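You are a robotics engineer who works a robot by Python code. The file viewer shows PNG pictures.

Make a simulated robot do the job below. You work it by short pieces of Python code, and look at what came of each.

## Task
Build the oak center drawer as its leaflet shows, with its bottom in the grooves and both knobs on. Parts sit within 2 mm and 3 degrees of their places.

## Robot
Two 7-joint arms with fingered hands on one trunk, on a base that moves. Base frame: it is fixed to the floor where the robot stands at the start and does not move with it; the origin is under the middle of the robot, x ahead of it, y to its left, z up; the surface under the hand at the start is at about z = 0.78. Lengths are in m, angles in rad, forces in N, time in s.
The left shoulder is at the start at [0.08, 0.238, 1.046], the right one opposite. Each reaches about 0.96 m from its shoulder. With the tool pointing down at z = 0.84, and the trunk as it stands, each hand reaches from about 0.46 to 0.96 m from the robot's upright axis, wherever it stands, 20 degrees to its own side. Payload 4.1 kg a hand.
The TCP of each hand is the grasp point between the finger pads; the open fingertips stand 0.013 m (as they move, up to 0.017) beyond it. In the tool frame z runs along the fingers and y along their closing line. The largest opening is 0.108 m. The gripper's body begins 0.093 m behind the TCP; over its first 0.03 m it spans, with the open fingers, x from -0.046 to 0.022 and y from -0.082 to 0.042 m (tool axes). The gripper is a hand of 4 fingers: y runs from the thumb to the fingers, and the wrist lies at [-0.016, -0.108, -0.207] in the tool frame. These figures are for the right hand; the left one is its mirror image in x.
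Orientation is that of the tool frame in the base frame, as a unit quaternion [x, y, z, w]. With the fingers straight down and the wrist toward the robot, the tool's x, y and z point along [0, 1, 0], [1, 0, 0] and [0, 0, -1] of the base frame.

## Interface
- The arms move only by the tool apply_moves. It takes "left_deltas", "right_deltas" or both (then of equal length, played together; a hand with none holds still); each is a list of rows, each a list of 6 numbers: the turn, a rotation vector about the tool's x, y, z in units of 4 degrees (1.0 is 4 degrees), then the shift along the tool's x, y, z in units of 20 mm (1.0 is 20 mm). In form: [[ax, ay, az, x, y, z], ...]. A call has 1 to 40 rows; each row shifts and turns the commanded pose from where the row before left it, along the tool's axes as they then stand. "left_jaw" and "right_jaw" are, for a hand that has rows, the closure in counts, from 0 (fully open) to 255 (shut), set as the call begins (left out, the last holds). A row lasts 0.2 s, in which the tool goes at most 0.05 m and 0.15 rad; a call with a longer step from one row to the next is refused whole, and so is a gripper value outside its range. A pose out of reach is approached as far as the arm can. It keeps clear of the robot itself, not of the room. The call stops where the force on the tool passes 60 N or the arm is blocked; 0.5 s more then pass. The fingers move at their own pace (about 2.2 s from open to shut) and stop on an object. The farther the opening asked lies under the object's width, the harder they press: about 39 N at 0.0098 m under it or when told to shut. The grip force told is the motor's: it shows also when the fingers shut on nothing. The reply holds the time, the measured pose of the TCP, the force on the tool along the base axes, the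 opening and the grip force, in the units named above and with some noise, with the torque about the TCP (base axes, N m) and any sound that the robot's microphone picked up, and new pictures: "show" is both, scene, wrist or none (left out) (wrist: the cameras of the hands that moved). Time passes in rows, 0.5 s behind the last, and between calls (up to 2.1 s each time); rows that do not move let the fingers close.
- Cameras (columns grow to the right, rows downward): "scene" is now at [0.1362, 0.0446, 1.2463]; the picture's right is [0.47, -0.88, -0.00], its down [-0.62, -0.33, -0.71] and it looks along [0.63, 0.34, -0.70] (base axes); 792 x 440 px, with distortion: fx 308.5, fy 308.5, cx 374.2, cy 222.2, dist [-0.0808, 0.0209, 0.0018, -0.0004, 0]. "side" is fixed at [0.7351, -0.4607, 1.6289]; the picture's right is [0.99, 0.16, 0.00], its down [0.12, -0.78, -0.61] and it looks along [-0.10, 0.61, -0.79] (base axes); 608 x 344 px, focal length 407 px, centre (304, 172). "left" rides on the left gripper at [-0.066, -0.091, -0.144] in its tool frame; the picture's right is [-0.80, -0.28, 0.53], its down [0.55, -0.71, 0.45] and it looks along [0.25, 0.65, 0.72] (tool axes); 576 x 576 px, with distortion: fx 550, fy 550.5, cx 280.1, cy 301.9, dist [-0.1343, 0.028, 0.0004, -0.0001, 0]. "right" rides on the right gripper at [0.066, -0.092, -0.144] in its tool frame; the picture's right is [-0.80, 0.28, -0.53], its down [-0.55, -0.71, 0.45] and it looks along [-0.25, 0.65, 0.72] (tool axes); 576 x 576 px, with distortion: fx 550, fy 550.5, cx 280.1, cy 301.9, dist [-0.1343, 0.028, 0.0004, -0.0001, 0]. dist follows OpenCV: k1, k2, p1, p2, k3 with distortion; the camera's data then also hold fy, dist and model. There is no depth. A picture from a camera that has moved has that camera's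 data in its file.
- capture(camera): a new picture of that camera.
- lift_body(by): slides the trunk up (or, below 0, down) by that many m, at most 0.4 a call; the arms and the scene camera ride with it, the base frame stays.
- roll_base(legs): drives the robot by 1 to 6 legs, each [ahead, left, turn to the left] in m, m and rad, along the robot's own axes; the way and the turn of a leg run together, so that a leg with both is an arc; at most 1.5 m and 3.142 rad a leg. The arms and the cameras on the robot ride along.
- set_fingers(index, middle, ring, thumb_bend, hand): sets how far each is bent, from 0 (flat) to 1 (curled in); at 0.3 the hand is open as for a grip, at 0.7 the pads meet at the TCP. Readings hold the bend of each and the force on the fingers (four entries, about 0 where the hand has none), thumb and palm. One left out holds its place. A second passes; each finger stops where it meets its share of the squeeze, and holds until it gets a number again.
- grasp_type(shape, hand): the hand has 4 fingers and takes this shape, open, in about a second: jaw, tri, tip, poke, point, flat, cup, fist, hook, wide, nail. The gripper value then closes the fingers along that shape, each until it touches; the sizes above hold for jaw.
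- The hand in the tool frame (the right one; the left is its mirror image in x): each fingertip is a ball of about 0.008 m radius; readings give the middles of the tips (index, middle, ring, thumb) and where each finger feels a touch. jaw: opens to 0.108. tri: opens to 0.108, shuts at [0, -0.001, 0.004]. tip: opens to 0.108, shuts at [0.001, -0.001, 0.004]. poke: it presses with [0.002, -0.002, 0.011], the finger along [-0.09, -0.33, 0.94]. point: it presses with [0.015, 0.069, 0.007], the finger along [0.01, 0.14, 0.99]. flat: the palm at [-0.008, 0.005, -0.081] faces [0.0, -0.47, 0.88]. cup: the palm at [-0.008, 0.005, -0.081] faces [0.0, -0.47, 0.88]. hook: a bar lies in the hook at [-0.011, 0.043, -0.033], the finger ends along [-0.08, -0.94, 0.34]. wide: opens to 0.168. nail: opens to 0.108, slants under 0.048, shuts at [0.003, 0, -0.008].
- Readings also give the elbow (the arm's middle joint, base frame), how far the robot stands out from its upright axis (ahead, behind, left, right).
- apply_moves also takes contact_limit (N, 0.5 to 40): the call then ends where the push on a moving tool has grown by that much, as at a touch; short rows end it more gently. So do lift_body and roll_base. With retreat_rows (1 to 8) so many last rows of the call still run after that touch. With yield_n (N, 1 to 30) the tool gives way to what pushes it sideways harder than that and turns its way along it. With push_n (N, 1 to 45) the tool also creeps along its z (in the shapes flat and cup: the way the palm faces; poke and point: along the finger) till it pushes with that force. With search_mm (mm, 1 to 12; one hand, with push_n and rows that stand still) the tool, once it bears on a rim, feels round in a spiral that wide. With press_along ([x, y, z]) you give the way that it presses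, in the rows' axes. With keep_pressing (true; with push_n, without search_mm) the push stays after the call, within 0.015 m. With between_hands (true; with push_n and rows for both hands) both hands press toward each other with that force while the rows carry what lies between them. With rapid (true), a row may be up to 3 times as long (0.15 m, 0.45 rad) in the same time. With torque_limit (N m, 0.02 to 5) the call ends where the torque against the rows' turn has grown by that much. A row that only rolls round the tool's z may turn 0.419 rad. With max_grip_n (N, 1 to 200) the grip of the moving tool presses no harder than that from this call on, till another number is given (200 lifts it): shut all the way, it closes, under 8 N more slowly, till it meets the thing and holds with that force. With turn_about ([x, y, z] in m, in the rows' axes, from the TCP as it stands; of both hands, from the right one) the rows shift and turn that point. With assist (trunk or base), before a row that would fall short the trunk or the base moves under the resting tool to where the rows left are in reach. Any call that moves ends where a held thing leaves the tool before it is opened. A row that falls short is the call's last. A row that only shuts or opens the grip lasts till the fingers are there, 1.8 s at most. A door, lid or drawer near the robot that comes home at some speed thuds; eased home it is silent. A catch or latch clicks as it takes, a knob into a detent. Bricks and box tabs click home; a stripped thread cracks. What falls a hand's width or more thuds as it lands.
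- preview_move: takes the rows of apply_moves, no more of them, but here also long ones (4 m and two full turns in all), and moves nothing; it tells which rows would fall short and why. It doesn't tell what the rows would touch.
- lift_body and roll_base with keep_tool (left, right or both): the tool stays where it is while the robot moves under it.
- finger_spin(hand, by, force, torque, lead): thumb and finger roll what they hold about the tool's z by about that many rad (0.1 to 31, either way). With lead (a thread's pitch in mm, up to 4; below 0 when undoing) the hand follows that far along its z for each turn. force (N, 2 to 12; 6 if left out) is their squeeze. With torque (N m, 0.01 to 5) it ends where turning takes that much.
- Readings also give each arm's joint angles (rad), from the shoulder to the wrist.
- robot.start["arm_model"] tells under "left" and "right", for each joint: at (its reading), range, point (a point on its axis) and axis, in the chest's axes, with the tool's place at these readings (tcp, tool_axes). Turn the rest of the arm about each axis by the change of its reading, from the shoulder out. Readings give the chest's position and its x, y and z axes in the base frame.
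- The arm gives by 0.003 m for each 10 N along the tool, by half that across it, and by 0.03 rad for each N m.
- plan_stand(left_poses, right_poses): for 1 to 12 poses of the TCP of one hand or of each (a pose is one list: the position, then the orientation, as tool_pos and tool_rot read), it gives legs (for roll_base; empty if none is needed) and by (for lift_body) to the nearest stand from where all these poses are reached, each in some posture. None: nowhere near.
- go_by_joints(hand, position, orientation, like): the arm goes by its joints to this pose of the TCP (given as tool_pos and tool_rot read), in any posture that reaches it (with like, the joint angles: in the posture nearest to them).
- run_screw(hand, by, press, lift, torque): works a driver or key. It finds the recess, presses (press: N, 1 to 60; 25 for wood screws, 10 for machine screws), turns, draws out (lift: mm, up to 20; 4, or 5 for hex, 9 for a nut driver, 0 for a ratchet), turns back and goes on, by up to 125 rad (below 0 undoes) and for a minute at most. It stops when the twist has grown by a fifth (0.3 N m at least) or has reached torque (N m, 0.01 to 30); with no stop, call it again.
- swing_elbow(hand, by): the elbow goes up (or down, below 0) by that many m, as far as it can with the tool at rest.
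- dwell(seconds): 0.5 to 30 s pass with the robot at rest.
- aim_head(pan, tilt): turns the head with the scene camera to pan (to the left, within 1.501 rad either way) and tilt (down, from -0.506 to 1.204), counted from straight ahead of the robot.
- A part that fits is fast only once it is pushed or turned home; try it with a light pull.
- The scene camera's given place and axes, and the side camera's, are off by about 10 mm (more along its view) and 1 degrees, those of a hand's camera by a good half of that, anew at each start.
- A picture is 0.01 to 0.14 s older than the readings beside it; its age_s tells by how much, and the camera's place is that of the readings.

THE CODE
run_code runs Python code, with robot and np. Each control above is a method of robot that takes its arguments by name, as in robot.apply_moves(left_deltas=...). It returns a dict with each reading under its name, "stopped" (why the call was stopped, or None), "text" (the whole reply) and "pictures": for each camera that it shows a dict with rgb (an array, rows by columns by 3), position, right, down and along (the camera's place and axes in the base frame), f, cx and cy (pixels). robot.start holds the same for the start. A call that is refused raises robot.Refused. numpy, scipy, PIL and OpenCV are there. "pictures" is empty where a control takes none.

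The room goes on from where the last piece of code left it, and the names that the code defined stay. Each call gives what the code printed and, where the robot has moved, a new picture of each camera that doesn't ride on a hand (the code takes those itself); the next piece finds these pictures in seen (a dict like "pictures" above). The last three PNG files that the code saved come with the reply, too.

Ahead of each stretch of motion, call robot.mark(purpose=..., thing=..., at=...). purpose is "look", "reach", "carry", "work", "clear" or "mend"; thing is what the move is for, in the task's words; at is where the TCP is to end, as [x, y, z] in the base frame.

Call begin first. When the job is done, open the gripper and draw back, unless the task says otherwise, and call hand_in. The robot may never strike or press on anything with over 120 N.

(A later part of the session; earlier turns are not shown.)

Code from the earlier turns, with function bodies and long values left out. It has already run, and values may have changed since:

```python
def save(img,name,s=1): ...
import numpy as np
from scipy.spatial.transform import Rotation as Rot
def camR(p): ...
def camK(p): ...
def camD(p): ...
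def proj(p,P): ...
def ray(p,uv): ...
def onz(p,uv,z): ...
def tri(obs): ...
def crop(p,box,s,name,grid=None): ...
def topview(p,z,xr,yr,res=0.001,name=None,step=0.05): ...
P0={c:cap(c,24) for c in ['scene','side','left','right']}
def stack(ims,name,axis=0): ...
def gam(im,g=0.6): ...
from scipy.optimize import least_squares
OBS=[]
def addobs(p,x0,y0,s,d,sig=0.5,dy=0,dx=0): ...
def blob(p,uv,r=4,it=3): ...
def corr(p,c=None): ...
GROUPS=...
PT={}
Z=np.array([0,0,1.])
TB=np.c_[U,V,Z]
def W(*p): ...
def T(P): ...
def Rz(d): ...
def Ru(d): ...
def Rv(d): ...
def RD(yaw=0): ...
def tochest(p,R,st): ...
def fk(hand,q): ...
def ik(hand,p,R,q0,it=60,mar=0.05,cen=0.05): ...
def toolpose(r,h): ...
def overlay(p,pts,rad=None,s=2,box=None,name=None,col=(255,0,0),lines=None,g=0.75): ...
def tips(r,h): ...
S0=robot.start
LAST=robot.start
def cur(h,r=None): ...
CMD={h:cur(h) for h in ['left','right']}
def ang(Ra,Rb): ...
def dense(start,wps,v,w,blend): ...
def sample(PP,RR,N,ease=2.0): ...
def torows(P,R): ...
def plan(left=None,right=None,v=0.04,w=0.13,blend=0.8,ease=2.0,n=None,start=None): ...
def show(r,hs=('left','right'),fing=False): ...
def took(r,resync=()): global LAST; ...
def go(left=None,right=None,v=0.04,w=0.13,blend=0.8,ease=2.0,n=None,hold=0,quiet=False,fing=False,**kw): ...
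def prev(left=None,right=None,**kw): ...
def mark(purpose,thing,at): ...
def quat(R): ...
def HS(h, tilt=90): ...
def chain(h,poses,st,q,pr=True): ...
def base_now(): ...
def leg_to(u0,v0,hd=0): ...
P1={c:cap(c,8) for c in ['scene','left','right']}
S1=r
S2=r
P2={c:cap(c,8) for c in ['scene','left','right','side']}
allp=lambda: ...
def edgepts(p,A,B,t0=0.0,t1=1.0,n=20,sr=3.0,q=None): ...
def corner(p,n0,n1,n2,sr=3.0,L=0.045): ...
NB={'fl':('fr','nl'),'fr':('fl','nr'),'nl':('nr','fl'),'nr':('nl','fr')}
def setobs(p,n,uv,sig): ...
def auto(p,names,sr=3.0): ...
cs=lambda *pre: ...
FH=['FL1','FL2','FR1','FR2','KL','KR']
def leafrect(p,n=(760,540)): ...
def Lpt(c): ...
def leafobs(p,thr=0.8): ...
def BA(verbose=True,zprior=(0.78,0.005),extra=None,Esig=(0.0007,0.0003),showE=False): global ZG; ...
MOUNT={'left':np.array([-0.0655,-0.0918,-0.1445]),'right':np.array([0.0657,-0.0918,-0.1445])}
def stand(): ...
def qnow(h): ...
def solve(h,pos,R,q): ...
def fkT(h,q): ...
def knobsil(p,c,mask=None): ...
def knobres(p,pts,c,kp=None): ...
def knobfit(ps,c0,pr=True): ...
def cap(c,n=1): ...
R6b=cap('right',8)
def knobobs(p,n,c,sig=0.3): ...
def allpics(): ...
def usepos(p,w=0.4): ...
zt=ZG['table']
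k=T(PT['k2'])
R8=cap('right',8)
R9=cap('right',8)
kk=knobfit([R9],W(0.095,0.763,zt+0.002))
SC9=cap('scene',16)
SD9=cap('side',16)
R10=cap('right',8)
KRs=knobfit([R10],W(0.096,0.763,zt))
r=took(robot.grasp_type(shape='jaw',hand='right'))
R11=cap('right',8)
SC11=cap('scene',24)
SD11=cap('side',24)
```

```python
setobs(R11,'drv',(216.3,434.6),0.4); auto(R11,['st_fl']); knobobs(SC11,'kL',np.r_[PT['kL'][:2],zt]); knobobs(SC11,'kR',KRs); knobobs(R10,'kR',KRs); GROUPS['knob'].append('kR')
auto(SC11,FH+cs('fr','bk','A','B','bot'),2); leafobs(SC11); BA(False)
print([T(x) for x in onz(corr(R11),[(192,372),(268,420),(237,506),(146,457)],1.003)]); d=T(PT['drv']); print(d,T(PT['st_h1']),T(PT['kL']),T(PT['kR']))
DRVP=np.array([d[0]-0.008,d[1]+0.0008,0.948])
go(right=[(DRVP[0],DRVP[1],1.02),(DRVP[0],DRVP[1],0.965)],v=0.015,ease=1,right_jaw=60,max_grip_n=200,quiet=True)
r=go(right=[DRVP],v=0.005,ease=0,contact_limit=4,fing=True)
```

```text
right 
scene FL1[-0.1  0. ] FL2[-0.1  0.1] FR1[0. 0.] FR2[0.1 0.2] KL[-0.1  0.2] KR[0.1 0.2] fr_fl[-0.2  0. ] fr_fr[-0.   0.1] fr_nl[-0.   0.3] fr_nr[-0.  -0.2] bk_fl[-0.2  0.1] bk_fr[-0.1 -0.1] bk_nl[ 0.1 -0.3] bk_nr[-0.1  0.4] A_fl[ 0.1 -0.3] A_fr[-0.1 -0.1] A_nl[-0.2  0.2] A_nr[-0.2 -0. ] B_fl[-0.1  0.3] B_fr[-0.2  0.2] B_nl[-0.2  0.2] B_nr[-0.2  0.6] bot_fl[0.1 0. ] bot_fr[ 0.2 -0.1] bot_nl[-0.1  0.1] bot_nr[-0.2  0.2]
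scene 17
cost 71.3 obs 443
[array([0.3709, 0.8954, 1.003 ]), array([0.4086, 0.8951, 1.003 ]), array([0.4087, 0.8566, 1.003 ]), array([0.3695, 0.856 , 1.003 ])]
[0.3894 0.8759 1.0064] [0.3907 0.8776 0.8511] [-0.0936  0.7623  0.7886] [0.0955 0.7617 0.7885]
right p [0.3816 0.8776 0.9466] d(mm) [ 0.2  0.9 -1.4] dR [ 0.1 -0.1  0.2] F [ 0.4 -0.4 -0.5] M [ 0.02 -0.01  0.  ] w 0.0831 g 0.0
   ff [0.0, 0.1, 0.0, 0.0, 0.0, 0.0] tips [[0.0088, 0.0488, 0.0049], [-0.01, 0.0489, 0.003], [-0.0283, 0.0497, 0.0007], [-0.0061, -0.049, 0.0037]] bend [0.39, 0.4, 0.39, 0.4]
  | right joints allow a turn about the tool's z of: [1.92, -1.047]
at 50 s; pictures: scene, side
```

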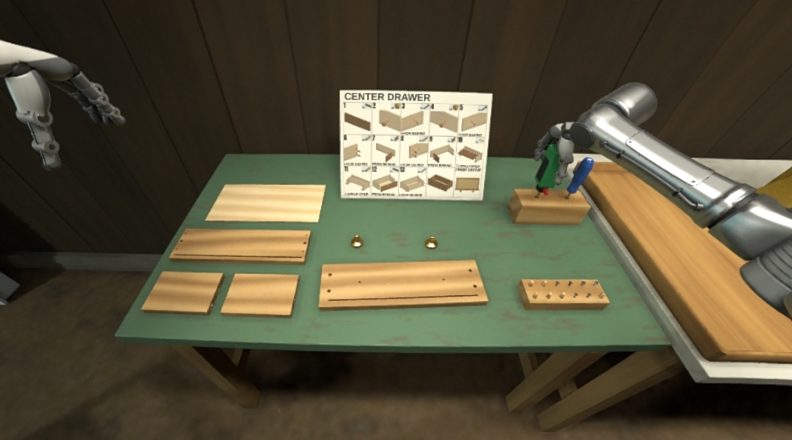

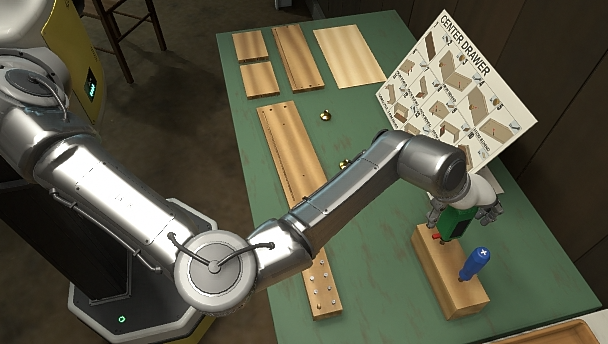

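```python
go(right=[(None,None)],n=3,right_jaw=255,fing=True)
R12=cap('right',8)
overlay(R12,[PT['st_h1']],s=2,name='a.png');
```

```text
right p [0.3822 0.8771 0.9477] d(mm) [ 0.9  0.4 -0.3] dR [ 0.1 -0.1  0.2] F [ 0.6  0.3 -0.2] M [ 0.05 -0.   -0.02] w 0.0392 g 39.2
   ff [9.9, 4.7, 2.0, 0.0, 16.7, 0.0] tips [[0.0084, 0.0252, 0.0039], [-0.0102, 0.0262, 0.0044], [-0.0276, 0.0251, -0.0008], [-0.0021, -0.0272, 0.0024]] bend [0.57, 0.57, 0.57, 0.54]
  | left_mean force: [-0.11, 0.02, 0.05] | right_mean force: [0.28, 0.17, 0.17] | right_touch: [[0.0091, 0.0191, 0.0035], [-0.0109, 0.0201, 0.0037], [-0.0246, 0.02, 0.0], [-0.002, -0.0213, 0.0024]] | right joints allow a turn about the tool's z of: [1.92, -1.047]
at 53 s; pictures: scene, side, a.png
```

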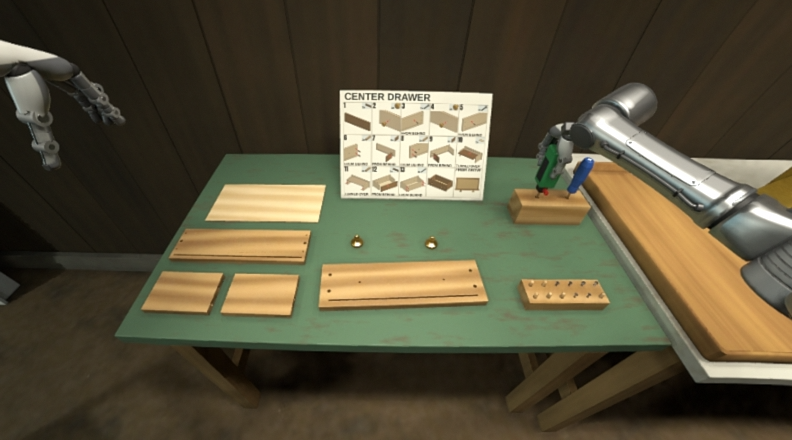

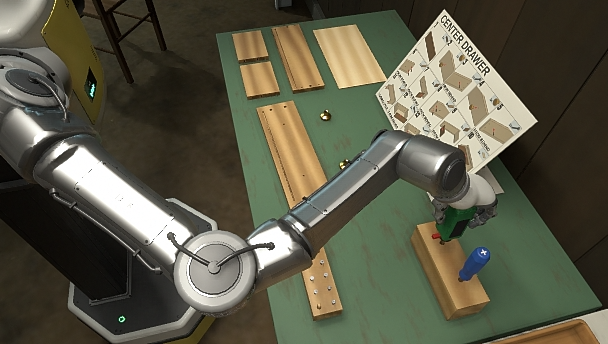

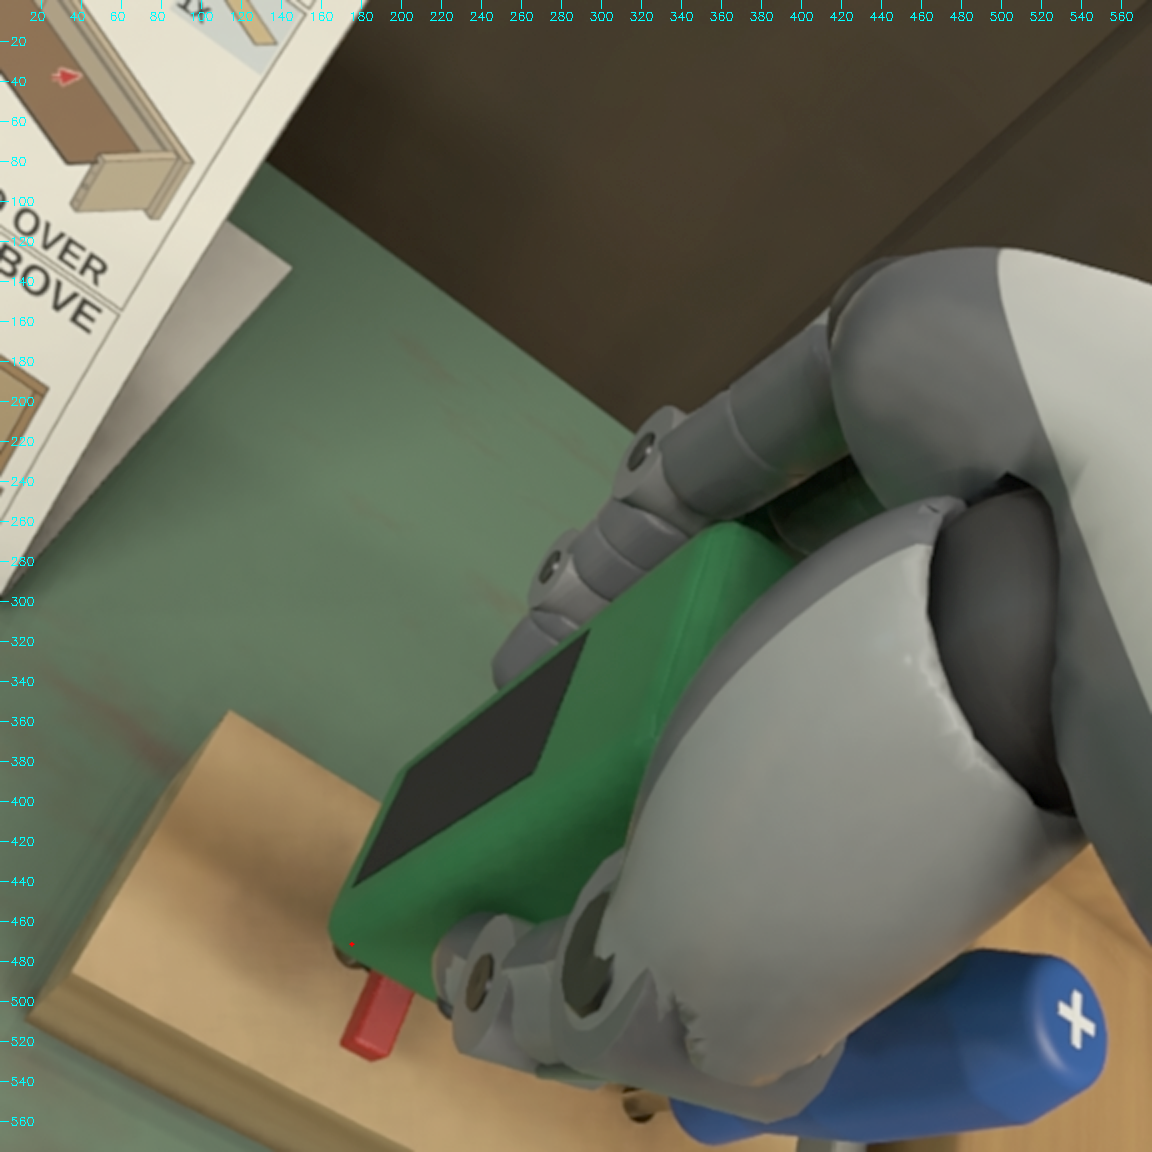

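```python
DRV_HOME=(CMD['right'][0].copy(),CMD['right'][1].copy())
mark('carry','electric driver',(0.41,0.622,1.02))
go(right=[(DRVP[0],DRVP[1],1.035)],v=0.012,fing=True)
R13=cap('right',8); SC13=cap('scene',16); SD13=cap('side',16)
stack([overlay(R13,[PT['st_h1']],s=5,box=(60,420,230,576)),overlay(SC13,[PT['st_h1']],s=10,box=(520,130,590,210)),overlay(SD13,[PT['st_h1']],s=10,box=(420,185,490,255))],'a.png',1);
```

```text
right p [0.3819 0.8762 1.0365] d(mm) [ 0.5 -0.5  1.5] dR [0.1 0.1 0.2] F [-0.9  0.3 -2.6] M [ 0.    0.03 -0.02] w 0.0306 g 39.3
   ff [20.7, 11.0, 10.0, 0.1, 35.9, 0.0] tips [[0.0058, 0.0247, 0.0035], [-0.0098, 0.0245, 0.0047], [-0.028, 0.0237, 0.0002], [-0.0023, -0.0261, 0.0031]] bend [0.57, 0.57, 0.59, 0.55]
  | right_touch: [[0.006, 0.0206, 0.0033], [-0.0098, 0.0205, 0.0039], [-0.0256, 0.0197, -0.0001], [-0.0022, -0.0219, 0.0023]] | right joints allow a turn about the tool's z of: [1.92, -1.047]
at 55 s; pictures: scene, side
```

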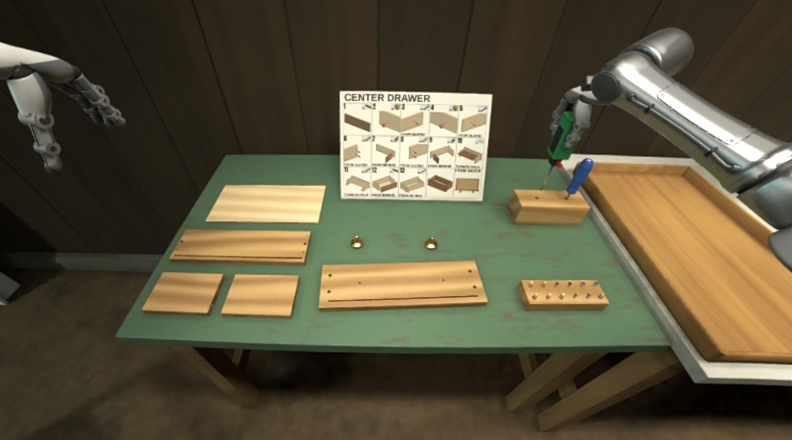

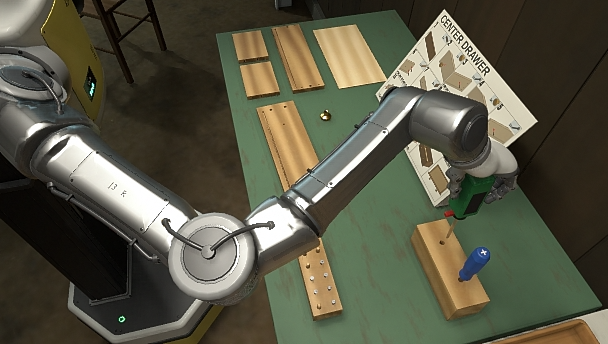

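View /workdir/runs/start0/a.png

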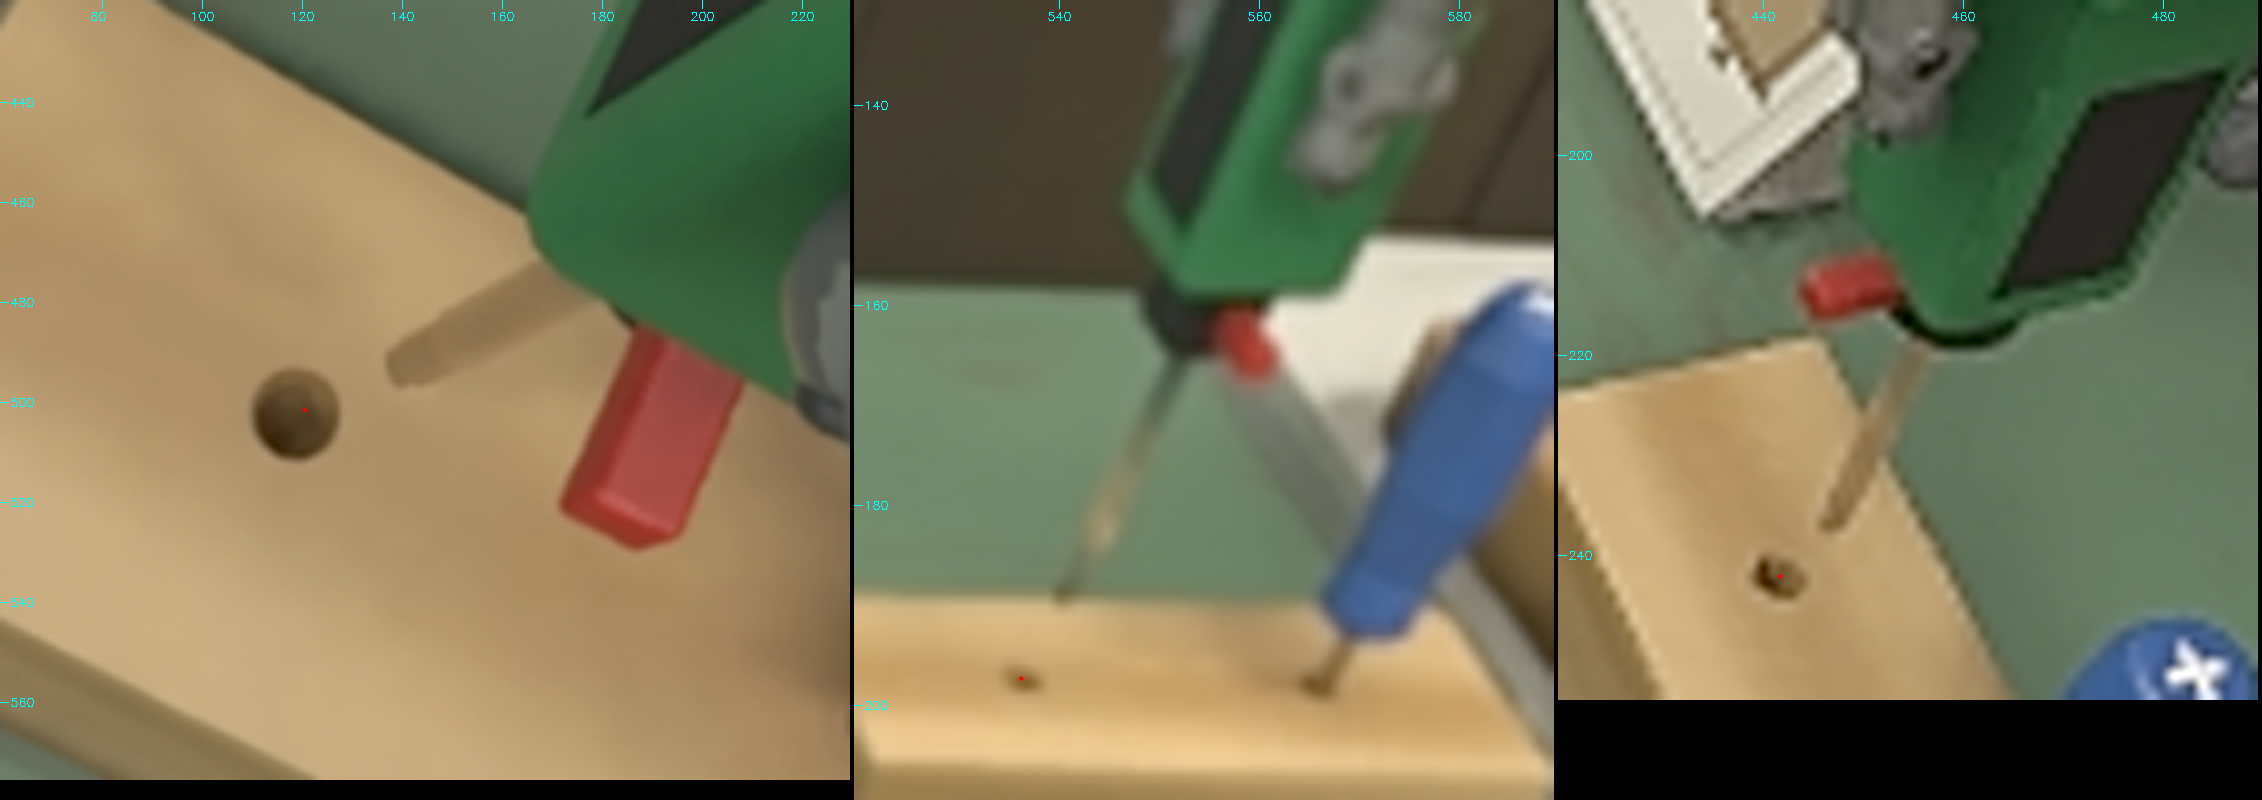

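```python
setobs(R13,'st_h1',(118.8,502.3),0.4); setobs(SC13,'st_h1',blob(SC13,(536.3,197.3),3),0.4); setobs(SD13,'st_h1',blob(SD13,(441.6,242.3),3.5),0.4); leafobs(SC13); auto(SC13,FH); BA(False)
def local(p,names):
    # shift the picture's camera so that the named known points fit (keeps orientation)
    os_=[o for o in OBS if o[0] is p and (names is None or o[1] in names)]; q=corr(p)
    def f(x):
        qq=dict(q); qq['position']=q['position']+x
        return np.r_[np.concatenate([(proj(qq,PT[o[1]])[0]-o[2])/o[3] for o in os_]),x/0.0007]
    x=least_squares(f,np.zeros(3),x_scale=1e-3).x; q=dict(q); q['position']=q['position']+x; return q,x
def besttool(p):
    # tool pose (bench axes) consistent with a hand picture's nominal camera place
    h=p['name']; R=camR(p)@MROT[h].T; return T(p['position']-R@MOUNT[h]),TB.T@R
MROT={}
for h in MOUNT:
    MROT[h]=Rot.from_matrix([toolpose(p['S'],h)[1].T@camR(p) for p in allpics() if p['name']==h and 'S' in p]+[toolpose(S,h)[1].T@camR(P[h]) for S,P in ((S0,P0),(S1,P1),(S2,P2))]).mean().as_matrix()
q,x=local(R13,None); print(x)
X,e=tri([(q,(140.3,492.9)),(corr(SC13),(540.2,189.0)),(corr(SD13),(446.6,236.5))]); print(T(X),e)
p,R=besttool(R13); p=p+T(x); TIP=(T(X)-p)@R; print('tip in tool',TIP,p)
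for n in ['f2','f3','f4','f5','n3','n4','fr_fl','fr_fr','fr_nl','fr_nr','KL','KR']: print(n,T(PT[n]))
```

```text
scene 17
scene FL1[-0.  0.] FL2[-0.1 -0.1] FR1[-0.  0.] FR2[-0.   0.2] KL[0.1 0.2] KR[0.1 0.1]
cost 73.9 obs 469
[ 0.0003 -0.0002  0.0001]
[0.3925 0.8795 0.8787] [array([-0.9, -0.9]), array([0.3, 0.1]), array([0.1, 0. ])]
tip in tool [-0.0107  0.0029  0.1576] [0.3818 0.8763 1.0363]
f2 [0.3579 0.6228 0.8208]
f3 [0.3878 0.6228 0.8209]
f4 [0.4174 0.6215 0.8231]
f5 [0.4473 0.6217 0.8231]
n3 [0.3879 0.5929 0.8209]
n4 [0.4176 0.5927 0.8209]
fr_fl [-0.1706  0.6819  0.7991]
fr_fr [0.1926 0.7011 0.799 ]
fr_nl [-0.1647  0.5703  0.7991]
fr_nr [0.1988 0.5892 0.7991]
KL [-0.081   0.6349  0.799 ]
KR [0.1086 0.645  0.7992]
at 55 s; pictures: none, as the robot has not moved
```

```python
TIP=np.array([-0.0105,0.0027,0.158])
def attip(P,R,tip=None): return (np.array(P,float)-R@(TIP if tip is None else tip),R)
fc=T(np.mean([PT['fr_'+k] for k in NB],0)); d=T(PT['FR1']+PT['FR2']-PT['FL1']-PT['FL2']); fy=np.degrees(np.arctan2(d[1],d[0])); print(fc,fy)
Rf=RD(fy); pf=np.r_[fc[:2],0.85]-Rf@[0.009,0,0]
mark('reach','front board',(pf[0],pf[1],0.794))
r=took(robot.grasp_type(shape='wide',hand='left'))
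s4=T(PT['f4'])
go(left=[((-0.15,0.63,1.0),RD(2)),(pf+[0,0,0.05],Rf),pf],right=[(0.39,0.80,1.05),attip(s4+[0,0,0.05],RD(0)),attip(s4+[0,0,0.012],RD(0))],v=0.035,left_jaw=45,fing=True)
R14=cap('right',8); L14=cap('left',8); SC14=cap('scene',8); SD14=cap('side',8)
overlay(R14,allp(),s=5,box=(0,360,260,576),name='a.png'); overlay(L14,allp(),s=2,name='b.png');
```

```text
[0.014  0.6356 0.7991] 2.908391964580676
left p [0.0227 0.6345 0.8492] d(mm) [-0.3 -1.6 -0.8] dR [ 0.2 -0.  -0.3] F [0.1 0.6 0.1] M [-0.    0.02  0.01] w 0.1378 g 0.1
   ff [0.0, 0.0, 0.1, 0.0, 0.0, 0.0] tips [[-0.0083, 0.0764, -0.0063], [0.0105, 0.0768, -0.0061], [0.0275, 0.0769, -0.0099], [0.0092, -0.0762, -0.0049]] bend [0.23, 0.23, 0.21, 0.0]
right p [0.4072 0.619  0.9938] d(mm) [0.3 0.1 0.7] dR [0.1 0.1 0.2] F [ 0.7 -0.2 -3.2] M [0.01 0.02 0.01] w 0.0291 g 38.8
   ff [19.6, 12.2, 5.1, 0.1, 37.5, 0.1] tips [[0.0107, 0.0244, 0.0038], [-0.0091, 0.0243, 0.0047], [-0.0262, 0.024, 0.0004], [-0.0023, -0.0268, 0.0032]] bend [0.58, 0.57, 0.58, 0.55]
  | right_touch: [[0.011, 0.0196, 0.003], [-0.0089, 0.0205, 0.0044], [-0.0235, 0.0203, 0.0003], [-0.0012, -0.022, 0.003]] | left joints allow a turn about the tool's z of: [1.571, -1.047] | right joints allow a turn about the tool's z of: [1.92, -3.84]
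at 61 s; pictures: scene, side, a.png, b.png
```

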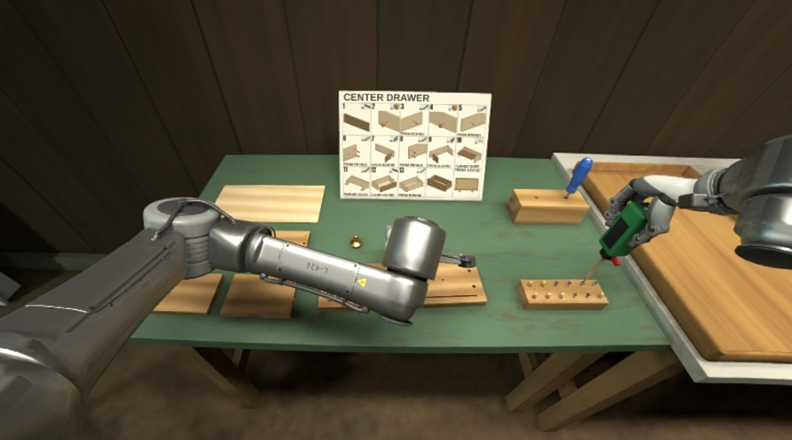

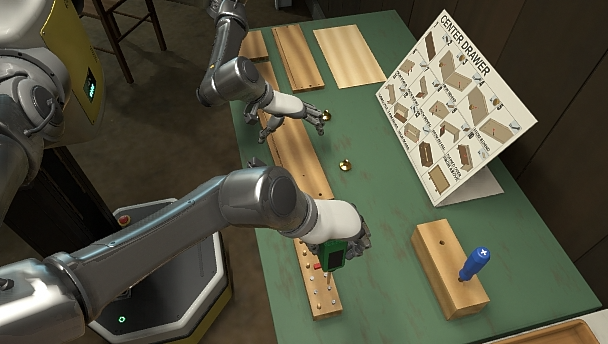

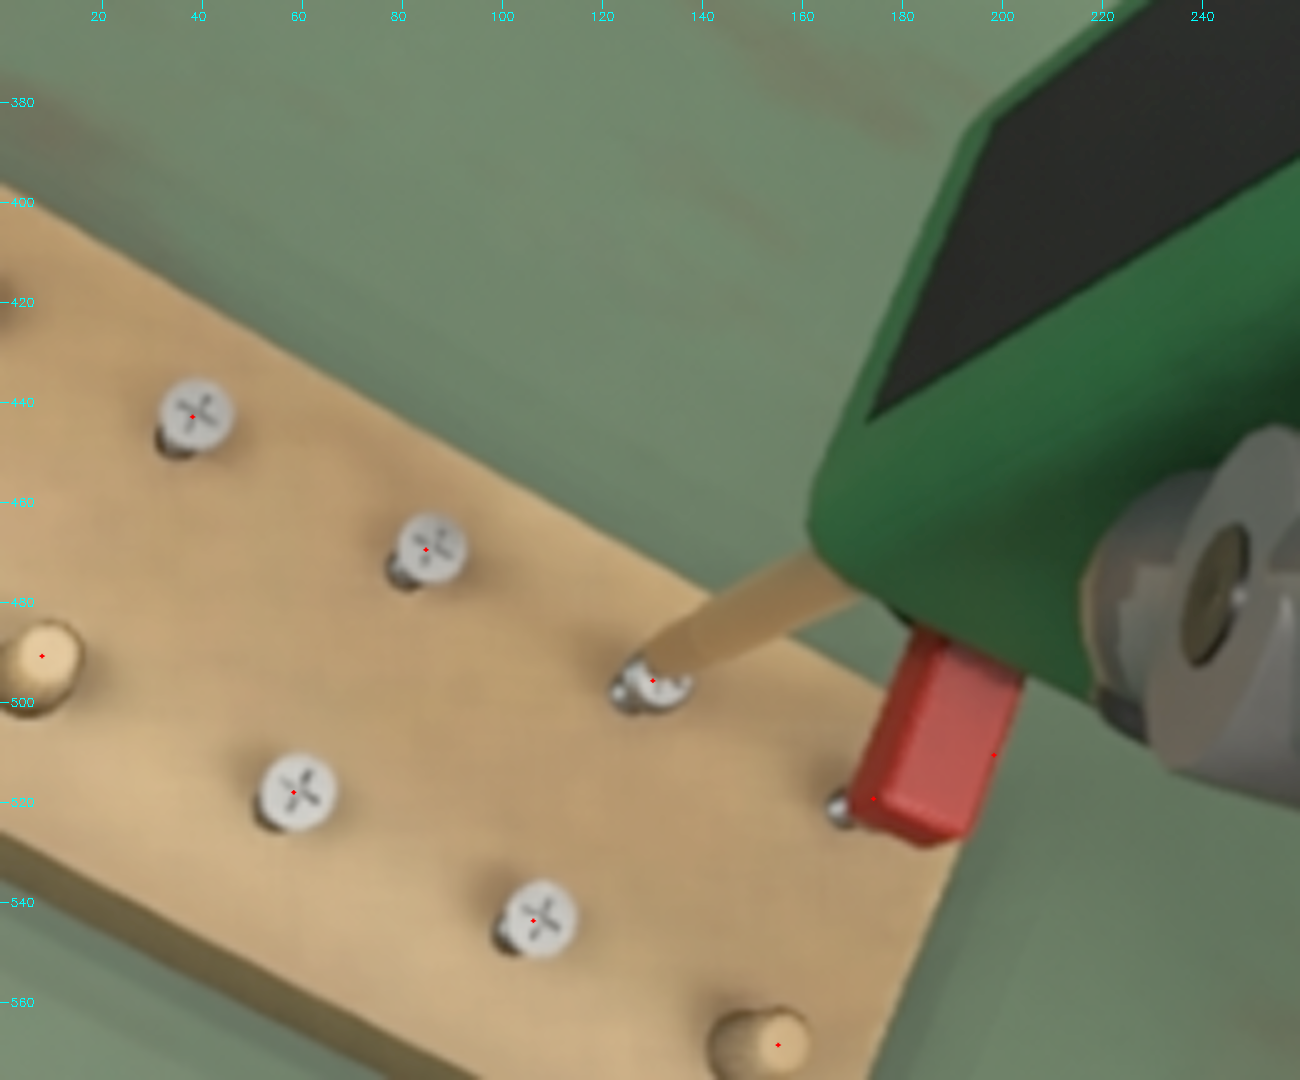

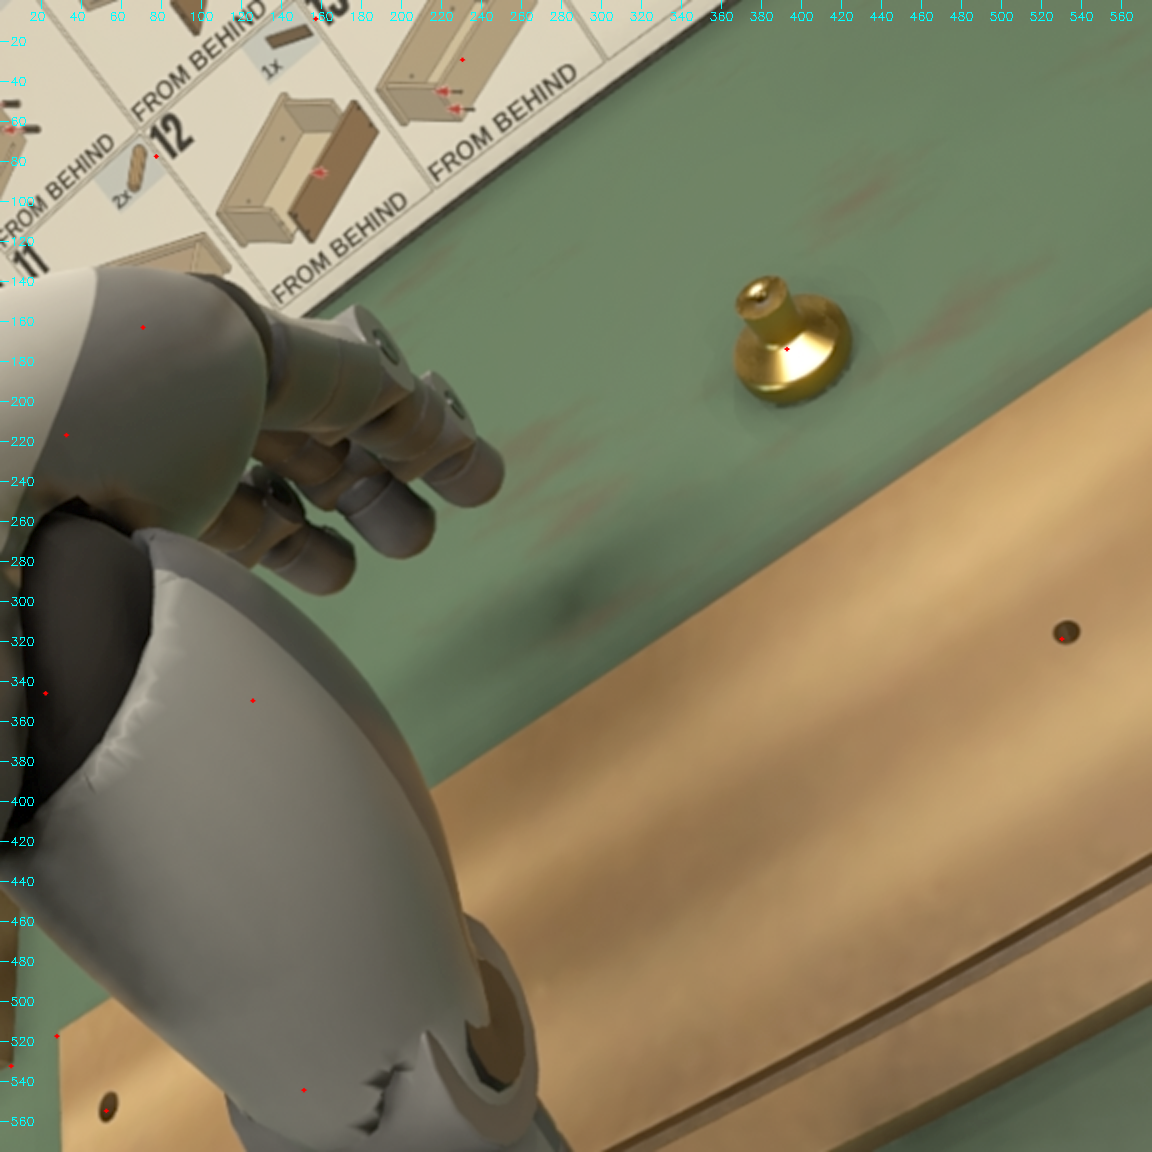

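```python
addobs(R14,0,360,5,dict(f2=(196,413),f3=(432,548),n3=(298,791),n4=(540,918),n2=(47,654),n5=(780,1043)),0.3)
auto(L14,['KR','FL1'],5); knobobs(L14,'kR',KRs); leafobs(L14); auto(SC14,['FR1','FR2']); leafobs(SC14); BA(); zt=ZG['table']
for n in ['f4','kL','kR','KL','KR']: print(n,T(PT[n]))
def tipw(h='right',tip=None):
    p,R=cur(h); return p+R@(TIP if tip is None else tip)
X=W(tipw())
def boxat(p,X,r):
    u=proj(corr(p),X)[0]; H,Wd=p['rgb'].shape[:2]; x=int(np.clip(u[0]-r,0,Wd-2*r)); y=int(np.clip(u[1]-r,0,H-2*r)); return (x,y,x+2*r,y+2*r)
def zoom(p,X,r,pts=None,size=600,**kw): return overlay(p,[X] if pts is None else pts,s=size//(2*r),box=boxat(p,X,r),**kw)
stack([zoom(p,X,r,[X,PT['f4']]) for p,r in((R14,30),(SC14,20),(SD14,20))],'a.png',1); print([boxat(p,X,r) for p,r in((R14,30),(SC14,20),(SD14,20))])
```

```text
left KR[ 2.4 -3.3] FL1[ 1.1 -1.9]
left 1
scene FR1[-0. -4.] FR2[-0.  -0.1]
scene 17
cost 91.4 obs 498
{'table': 0.7814, 'front': 0.7987, 'back': 0.7956, 'sides': 0.7964, 'bot': 0.7839, 'stand': 0.8511, 'block': 0.8122, 'dow': 0.825, 'ws': 0.8206, 'ms': 0.8231, 'knob': 0.7886}
scene [ 0.63 -0.28 -0.74] [2.5 4.2 4.7] sd [0.07 0.06 0.04] [0.9 2.1 1.9]
side [-0.37  0.09 -0.34] [-0.9  2.2  1.4] sd [0.06 0.08 0.06] [1.5 2.  2.2]
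left [-0.01  0.49 -0.3 ] [-3.1  0.6  2.4] sd [0.07 0.07 0.05] [1.5 1.3 1.9]
right [-0.29 -0.32 -0.08] [6.4 3.1 1.7] sd [0.06 0.06 0.05] [1.5 1.3 1.9]
[('scene', 25, 'FR1', array([0. , 3.9]))]
f4 [0.4176 0.6223 0.8231]
kL [-0.094   0.7626  0.7887]
kR [0.0952 0.7622 0.7887]
KL [-0.0813  0.6356  0.7986]
KR [0.1085 0.6457 0.7988]
[(107, 462, 167, 522), (565, 258, 605, 298), (309, 264, 349, 304)]
at 61 s; pictures: a.png
```

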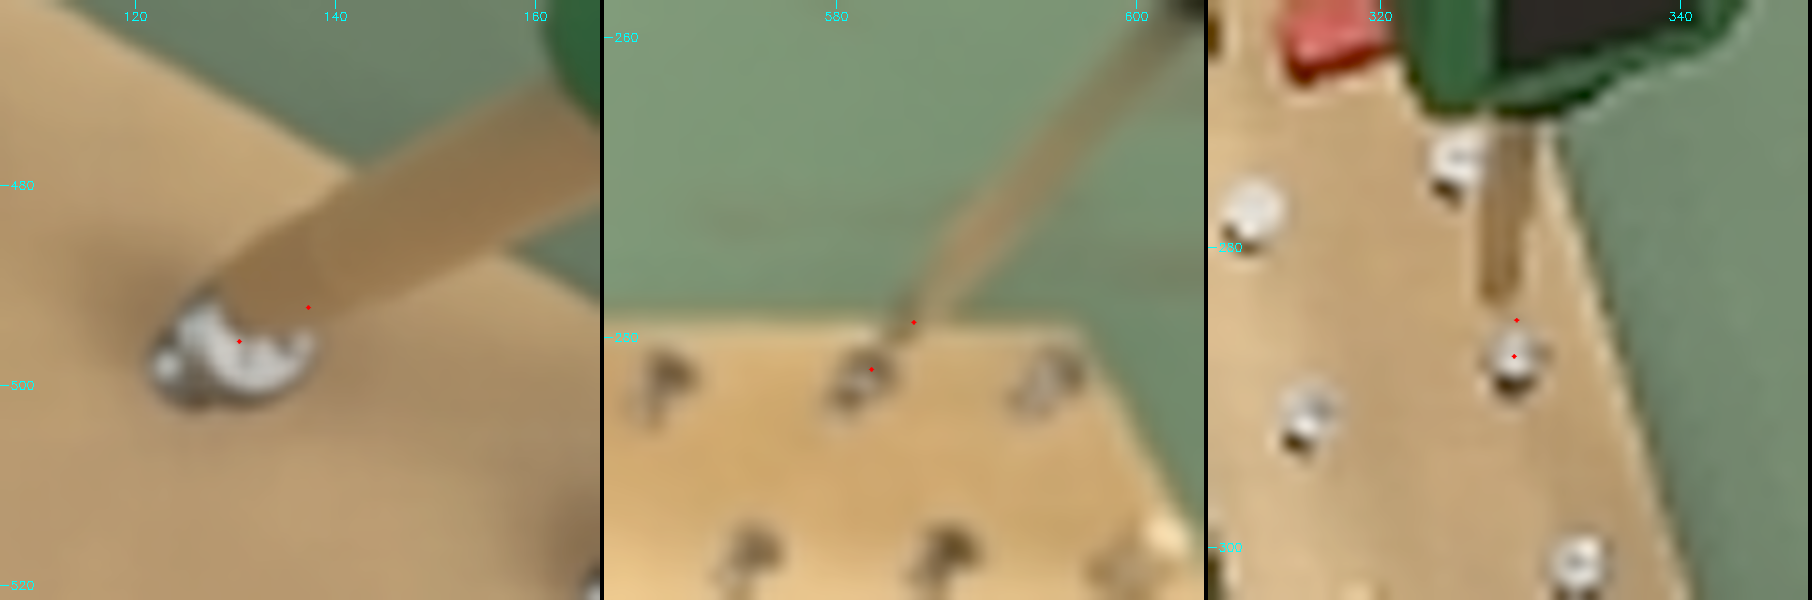

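```python
OBS[:]=[o for o in OBS if not(o[0] is SC14 and o[1]=='FR1')]
q,x=local(R14,None)
X,e=tri([(q,(132.0,490.3)),(corr(SC14),(583.8,279.7)),(corr(SD14),(327.5,283.0))]); print(T(X),e,x)
p,R=besttool(R14); p=p+T(x); TIP=(T(X)-p)@R; print('tip in tool',TIP,p,CMD['right'][0])
s4=T(PT['f4']); dv=s4+[0,0,0.005]-T(X); print(dv)
mark('work','knob screw',CMD['right'][0]+dv)
go(right=[CMD['right'][0]+dv],v=0.004,ease=0)
r=took(robot.run_screw(hand='right',by=0.5,press=6,lift=20),['right']); show(r,['right'],True)
R15=cap('right',8); SC15=cap('scene',8); SD15=cap('side',8); X=W(tipw())
stack([zoom(p,X,r,[X,PT['f4']]) for p,r in((R15,50),(SC15,25),(SD15,25))],'a.png',1);
```

```text
[0.4135 0.6203 0.8363] [array([-1.5,  0.8]), array([ 0.1, -0.2]), array([0.2, 0.1])] [-0.0003  0.0001 -0.0001]
tip in tool [-0.006   0.0017  0.1576] [0.4077 0.6183 0.9939] [0.4069 0.6188 0.9931]
[ 0.0041  0.0021 -0.0083]
right p [0.4115 0.62   0.985 ] d(mm) [ 0.4 -0.9  0.1] dR [0.1 0.1 0.2] F [-0.5 -0.9 -2.8] M [-0.02  0.01  0.  ] w 0.0293 g 38.7
  | right_touch: [[0.0097, 0.0202, 0.0043], [-0.0096, 0.0208, 0.0046], [-0.0242, 0.0202, -0.0002], [-0.0021, -0.0218, 0.0032]] | right joints allow a turn about the tool's z of: [1.92, -3.84]
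right p [0.4168 0.6226 1.0022] d(mm) [0. 0. 0.] dR [0. 0. 0.] F [ 0.5  0.1 -3.1] M [ 0.01 -0.01  0.  ] w 0.0289 g 39.0
   ff [20.6, 11.6, 5.2, 0.0, 36.9, 0.0] tips [[0.0111, 0.0241, 0.0036], [-0.0091, 0.0263, 0.004], [-0.0279, 0.0237, 0.0], [-0.0022, -0.0257, 0.0033]] bend [0.57, 0.57, 0.58, 0.55]
  | left_mean force: [0.1, 0.09, 0.16] | right_mean force: [0.0, -0.04, -3.13] | right_touch: [[0.0103, 0.0203, 0.0037], [-0.0098, 0.0208, 0.0037], [-0.0236, 0.0197, 0.0003], [-0.0027, -0.0208, 0.0033]] | turned: 0.0
at 105 s; pictures: scene, side, a.png
```

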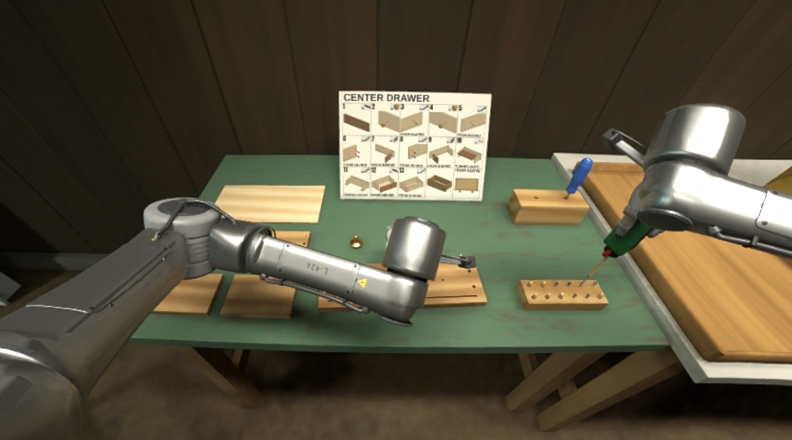

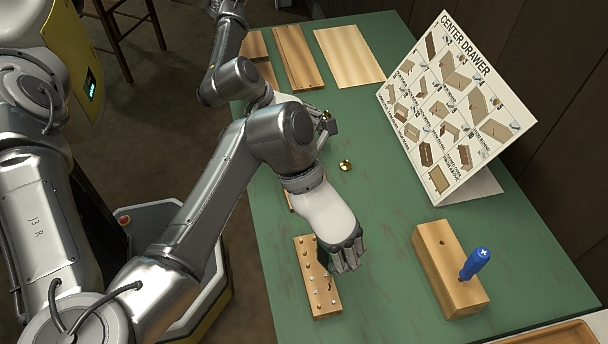

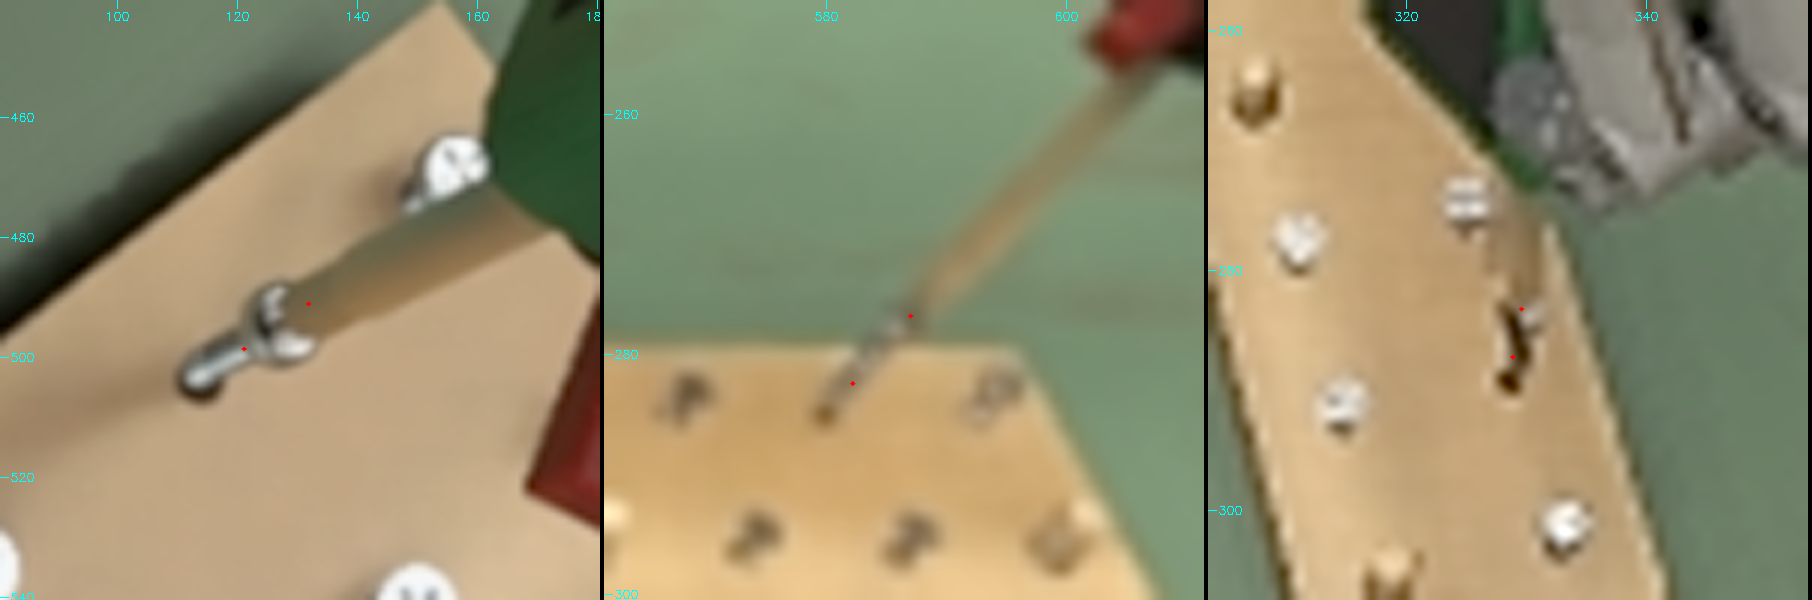

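```python
def yawof(R): return np.degrees(np.arctan2(-R[0,1],R[1,1]))
print('right yaw',yawof(cur('right')[1]),cur('right')[1][:,2])
fc=T(np.mean([PT['fr_'+k] for k in NB],0)); pf=np.r_[fc[:2],0.81]-Rf@[0.009,0,0]; print(pf)
mark('reach','front board',(pf[0],pf[1],0.7935))
go(left=[pf],v=0.015,ease=1,quiet=True)
go(left=[(pf[0],pf[1],0.794)],v=0.005,ease=0,contact_limit=4,quiet=True)
go(left=[(None,None)],n=4,left_jaw=255,fing=True)
L15=cap('left',8); overlay(L15,allp(),s=1.5,name='a.png');
```

```text
right yaw -65.81469190521113 [-0.0182  0.0299 -0.9994]
[0.0228 0.6368 0.81  ]
left p [0.0212 0.6357 0.7956] d(mm) [-1.6 -1.1  1.6] dR [-0.  -0.2 -0.1] F [-1.5  0.5  4.5] M [-0.04 -0.04  0.  ] w 0.1062 g 39.2
   ff [22.1, 9.4, 6.9, 0.1, 37.6, 0.1] tips [[-0.0077, 0.0629, 0.0028], [0.0102, 0.0617, 0.0036], [0.0273, 0.0622, 0.0003], [0.0066, -0.061, 0.0001]] bend [0.29, 0.3, 0.3, 0.38]
  | left_mean force: [0.37, 0.49, 2.1] | left_touch: [[-0.0088, 0.0574, -0.0009], [0.0104, 0.057, 0.0029], [0.0265, 0.0568, 0.0003], [0.0073, -0.0554, -0.0011]] | right_mean force: [-0.03, -0.02, -3.36] | right_touch: [[0.0098, 0.0209, 0.004], [-0.0099, 0.0211, 0.0038], [-0.024, 0.0202, 0.0003], [-0.0017, -0.021, 0.0032]] | left joints allow a turn about the tool's z of: [4.712, -1.222]
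at 111 s; pictures: scene, side, a.png
```

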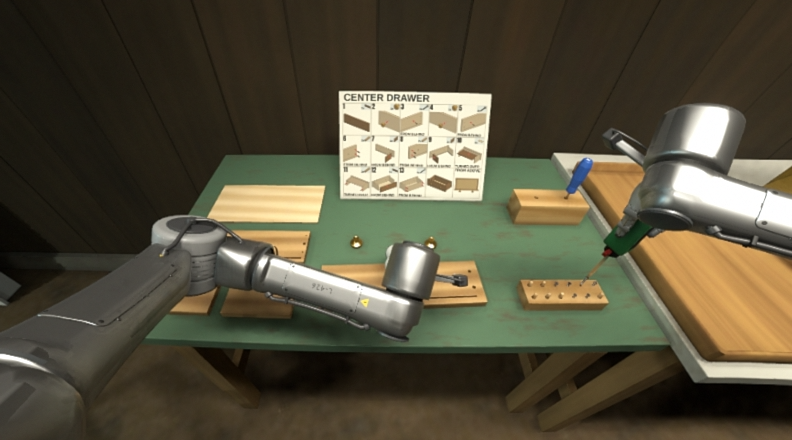

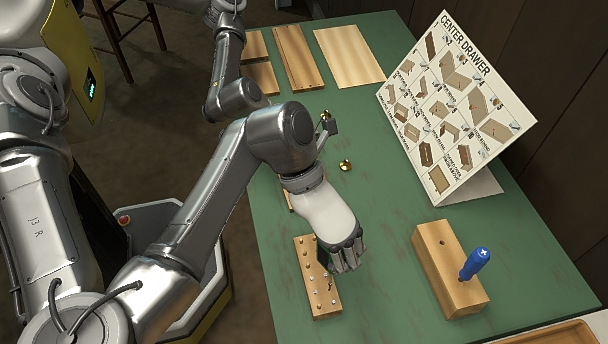

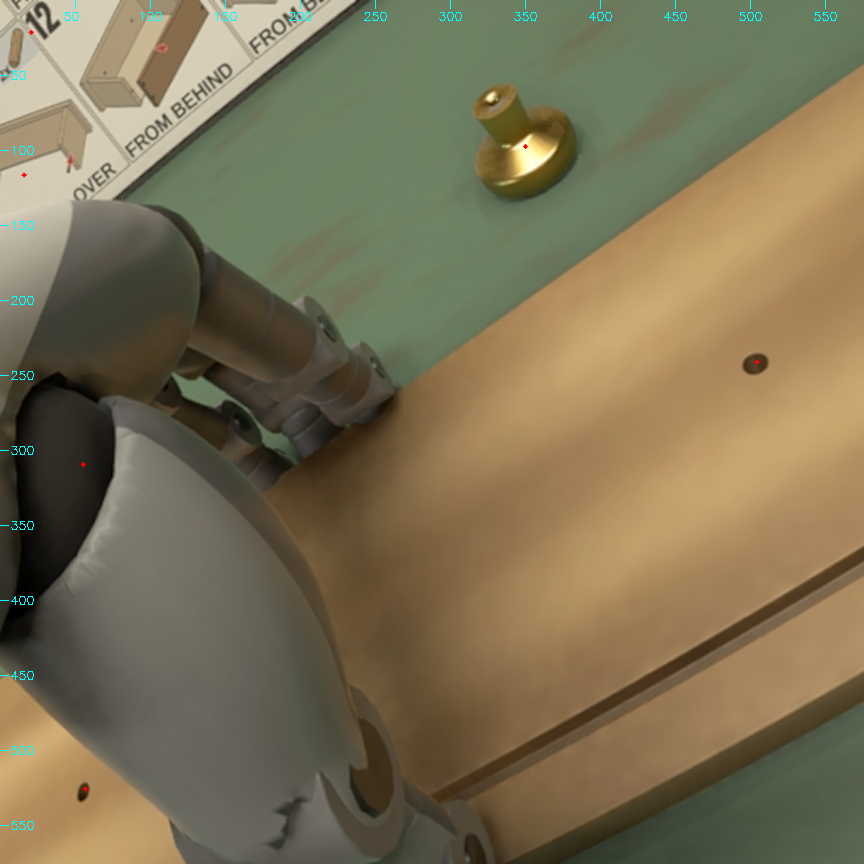

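```python
# board frame of the front: origin midway between the knob holes on the upper face, x along, y across
def frame2(a,b):
    x=(b-a); x[2]=0; x/=np.linalg.norm(x); return (a+b)/2,np.c_[x,np.cross(Z,x),Z]
Fo,FR_=frame2(T(PT['KL']),T(PT['KR']))
FM={n:(T(PT[n])-Fo)@FR_ for n in FH+cs('fr')}
for n in FM: FM[n][2]=0; print(n,FM[n]*1000)
mark('carry','front board',(0.009,0.758,0.825))
go(left=[(pf[0],pf[1],0.835)],v=0.008,fing=True)
L16=cap('left',8); overlay(L16,[PT['kR']],s=1.5,name='a.png');
```

```text
FL1 [-162.5559   22.1079    0.    ]
FL2 [-162.5659  -20.8751    0.    ]
FR1 [162.6771  21.3828   0.    ]
FR2 [162.4688 -21.6767   0.    ]
KL [-95.0623  -0.       0.    ]
KR [95.0623 -0.      0.    ]
fr_fl [-182.0992   51.803     0.    ]
fr_fr [181.9116  51.6224   0.    ]
fr_nl [-182.1825  -60.1245    0.    ]
fr_nr [182.2064 -60.4852   0.    ]
left p [0.0216 0.6349 0.8355] d(mm) [-1.2 -1.9  0.5] dR [-0.2  0.  -0.3] F [ 0.4 -0.5 -5.4] M [-0.   -0.08 -0.01] w 0.1063 g 38.5
   ff [21.6, 9.2, 7.0, 0.1, 37.1, 0.0] tips [[-0.0093, 0.0617, 0.0032], [0.0087, 0.0619, 0.003], [0.0267, 0.0617, -0.0001], [0.0066, -0.061, 0.0001]] bend [0.3, 0.3, 0.31, 0.38]
  | left_touch: [[-0.0094, 0.0565, -0.0002], [0.0095, 0.0571, 0.0032], [0.027, 0.0572, -0.0005], [0.0069, -0.0547, -0.0008]] | right_touch: [[0.01, 0.02, 0.0039], [-0.0096, 0.0211, 0.0044], [-0.0243, 0.0205, -0.0001], [-0.002, -0.0215, 0.0029]] | left joints allow a turn about the tool's z of: [1.571, -1.047]
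at 113 s; pictures: scene, side, a.png
```

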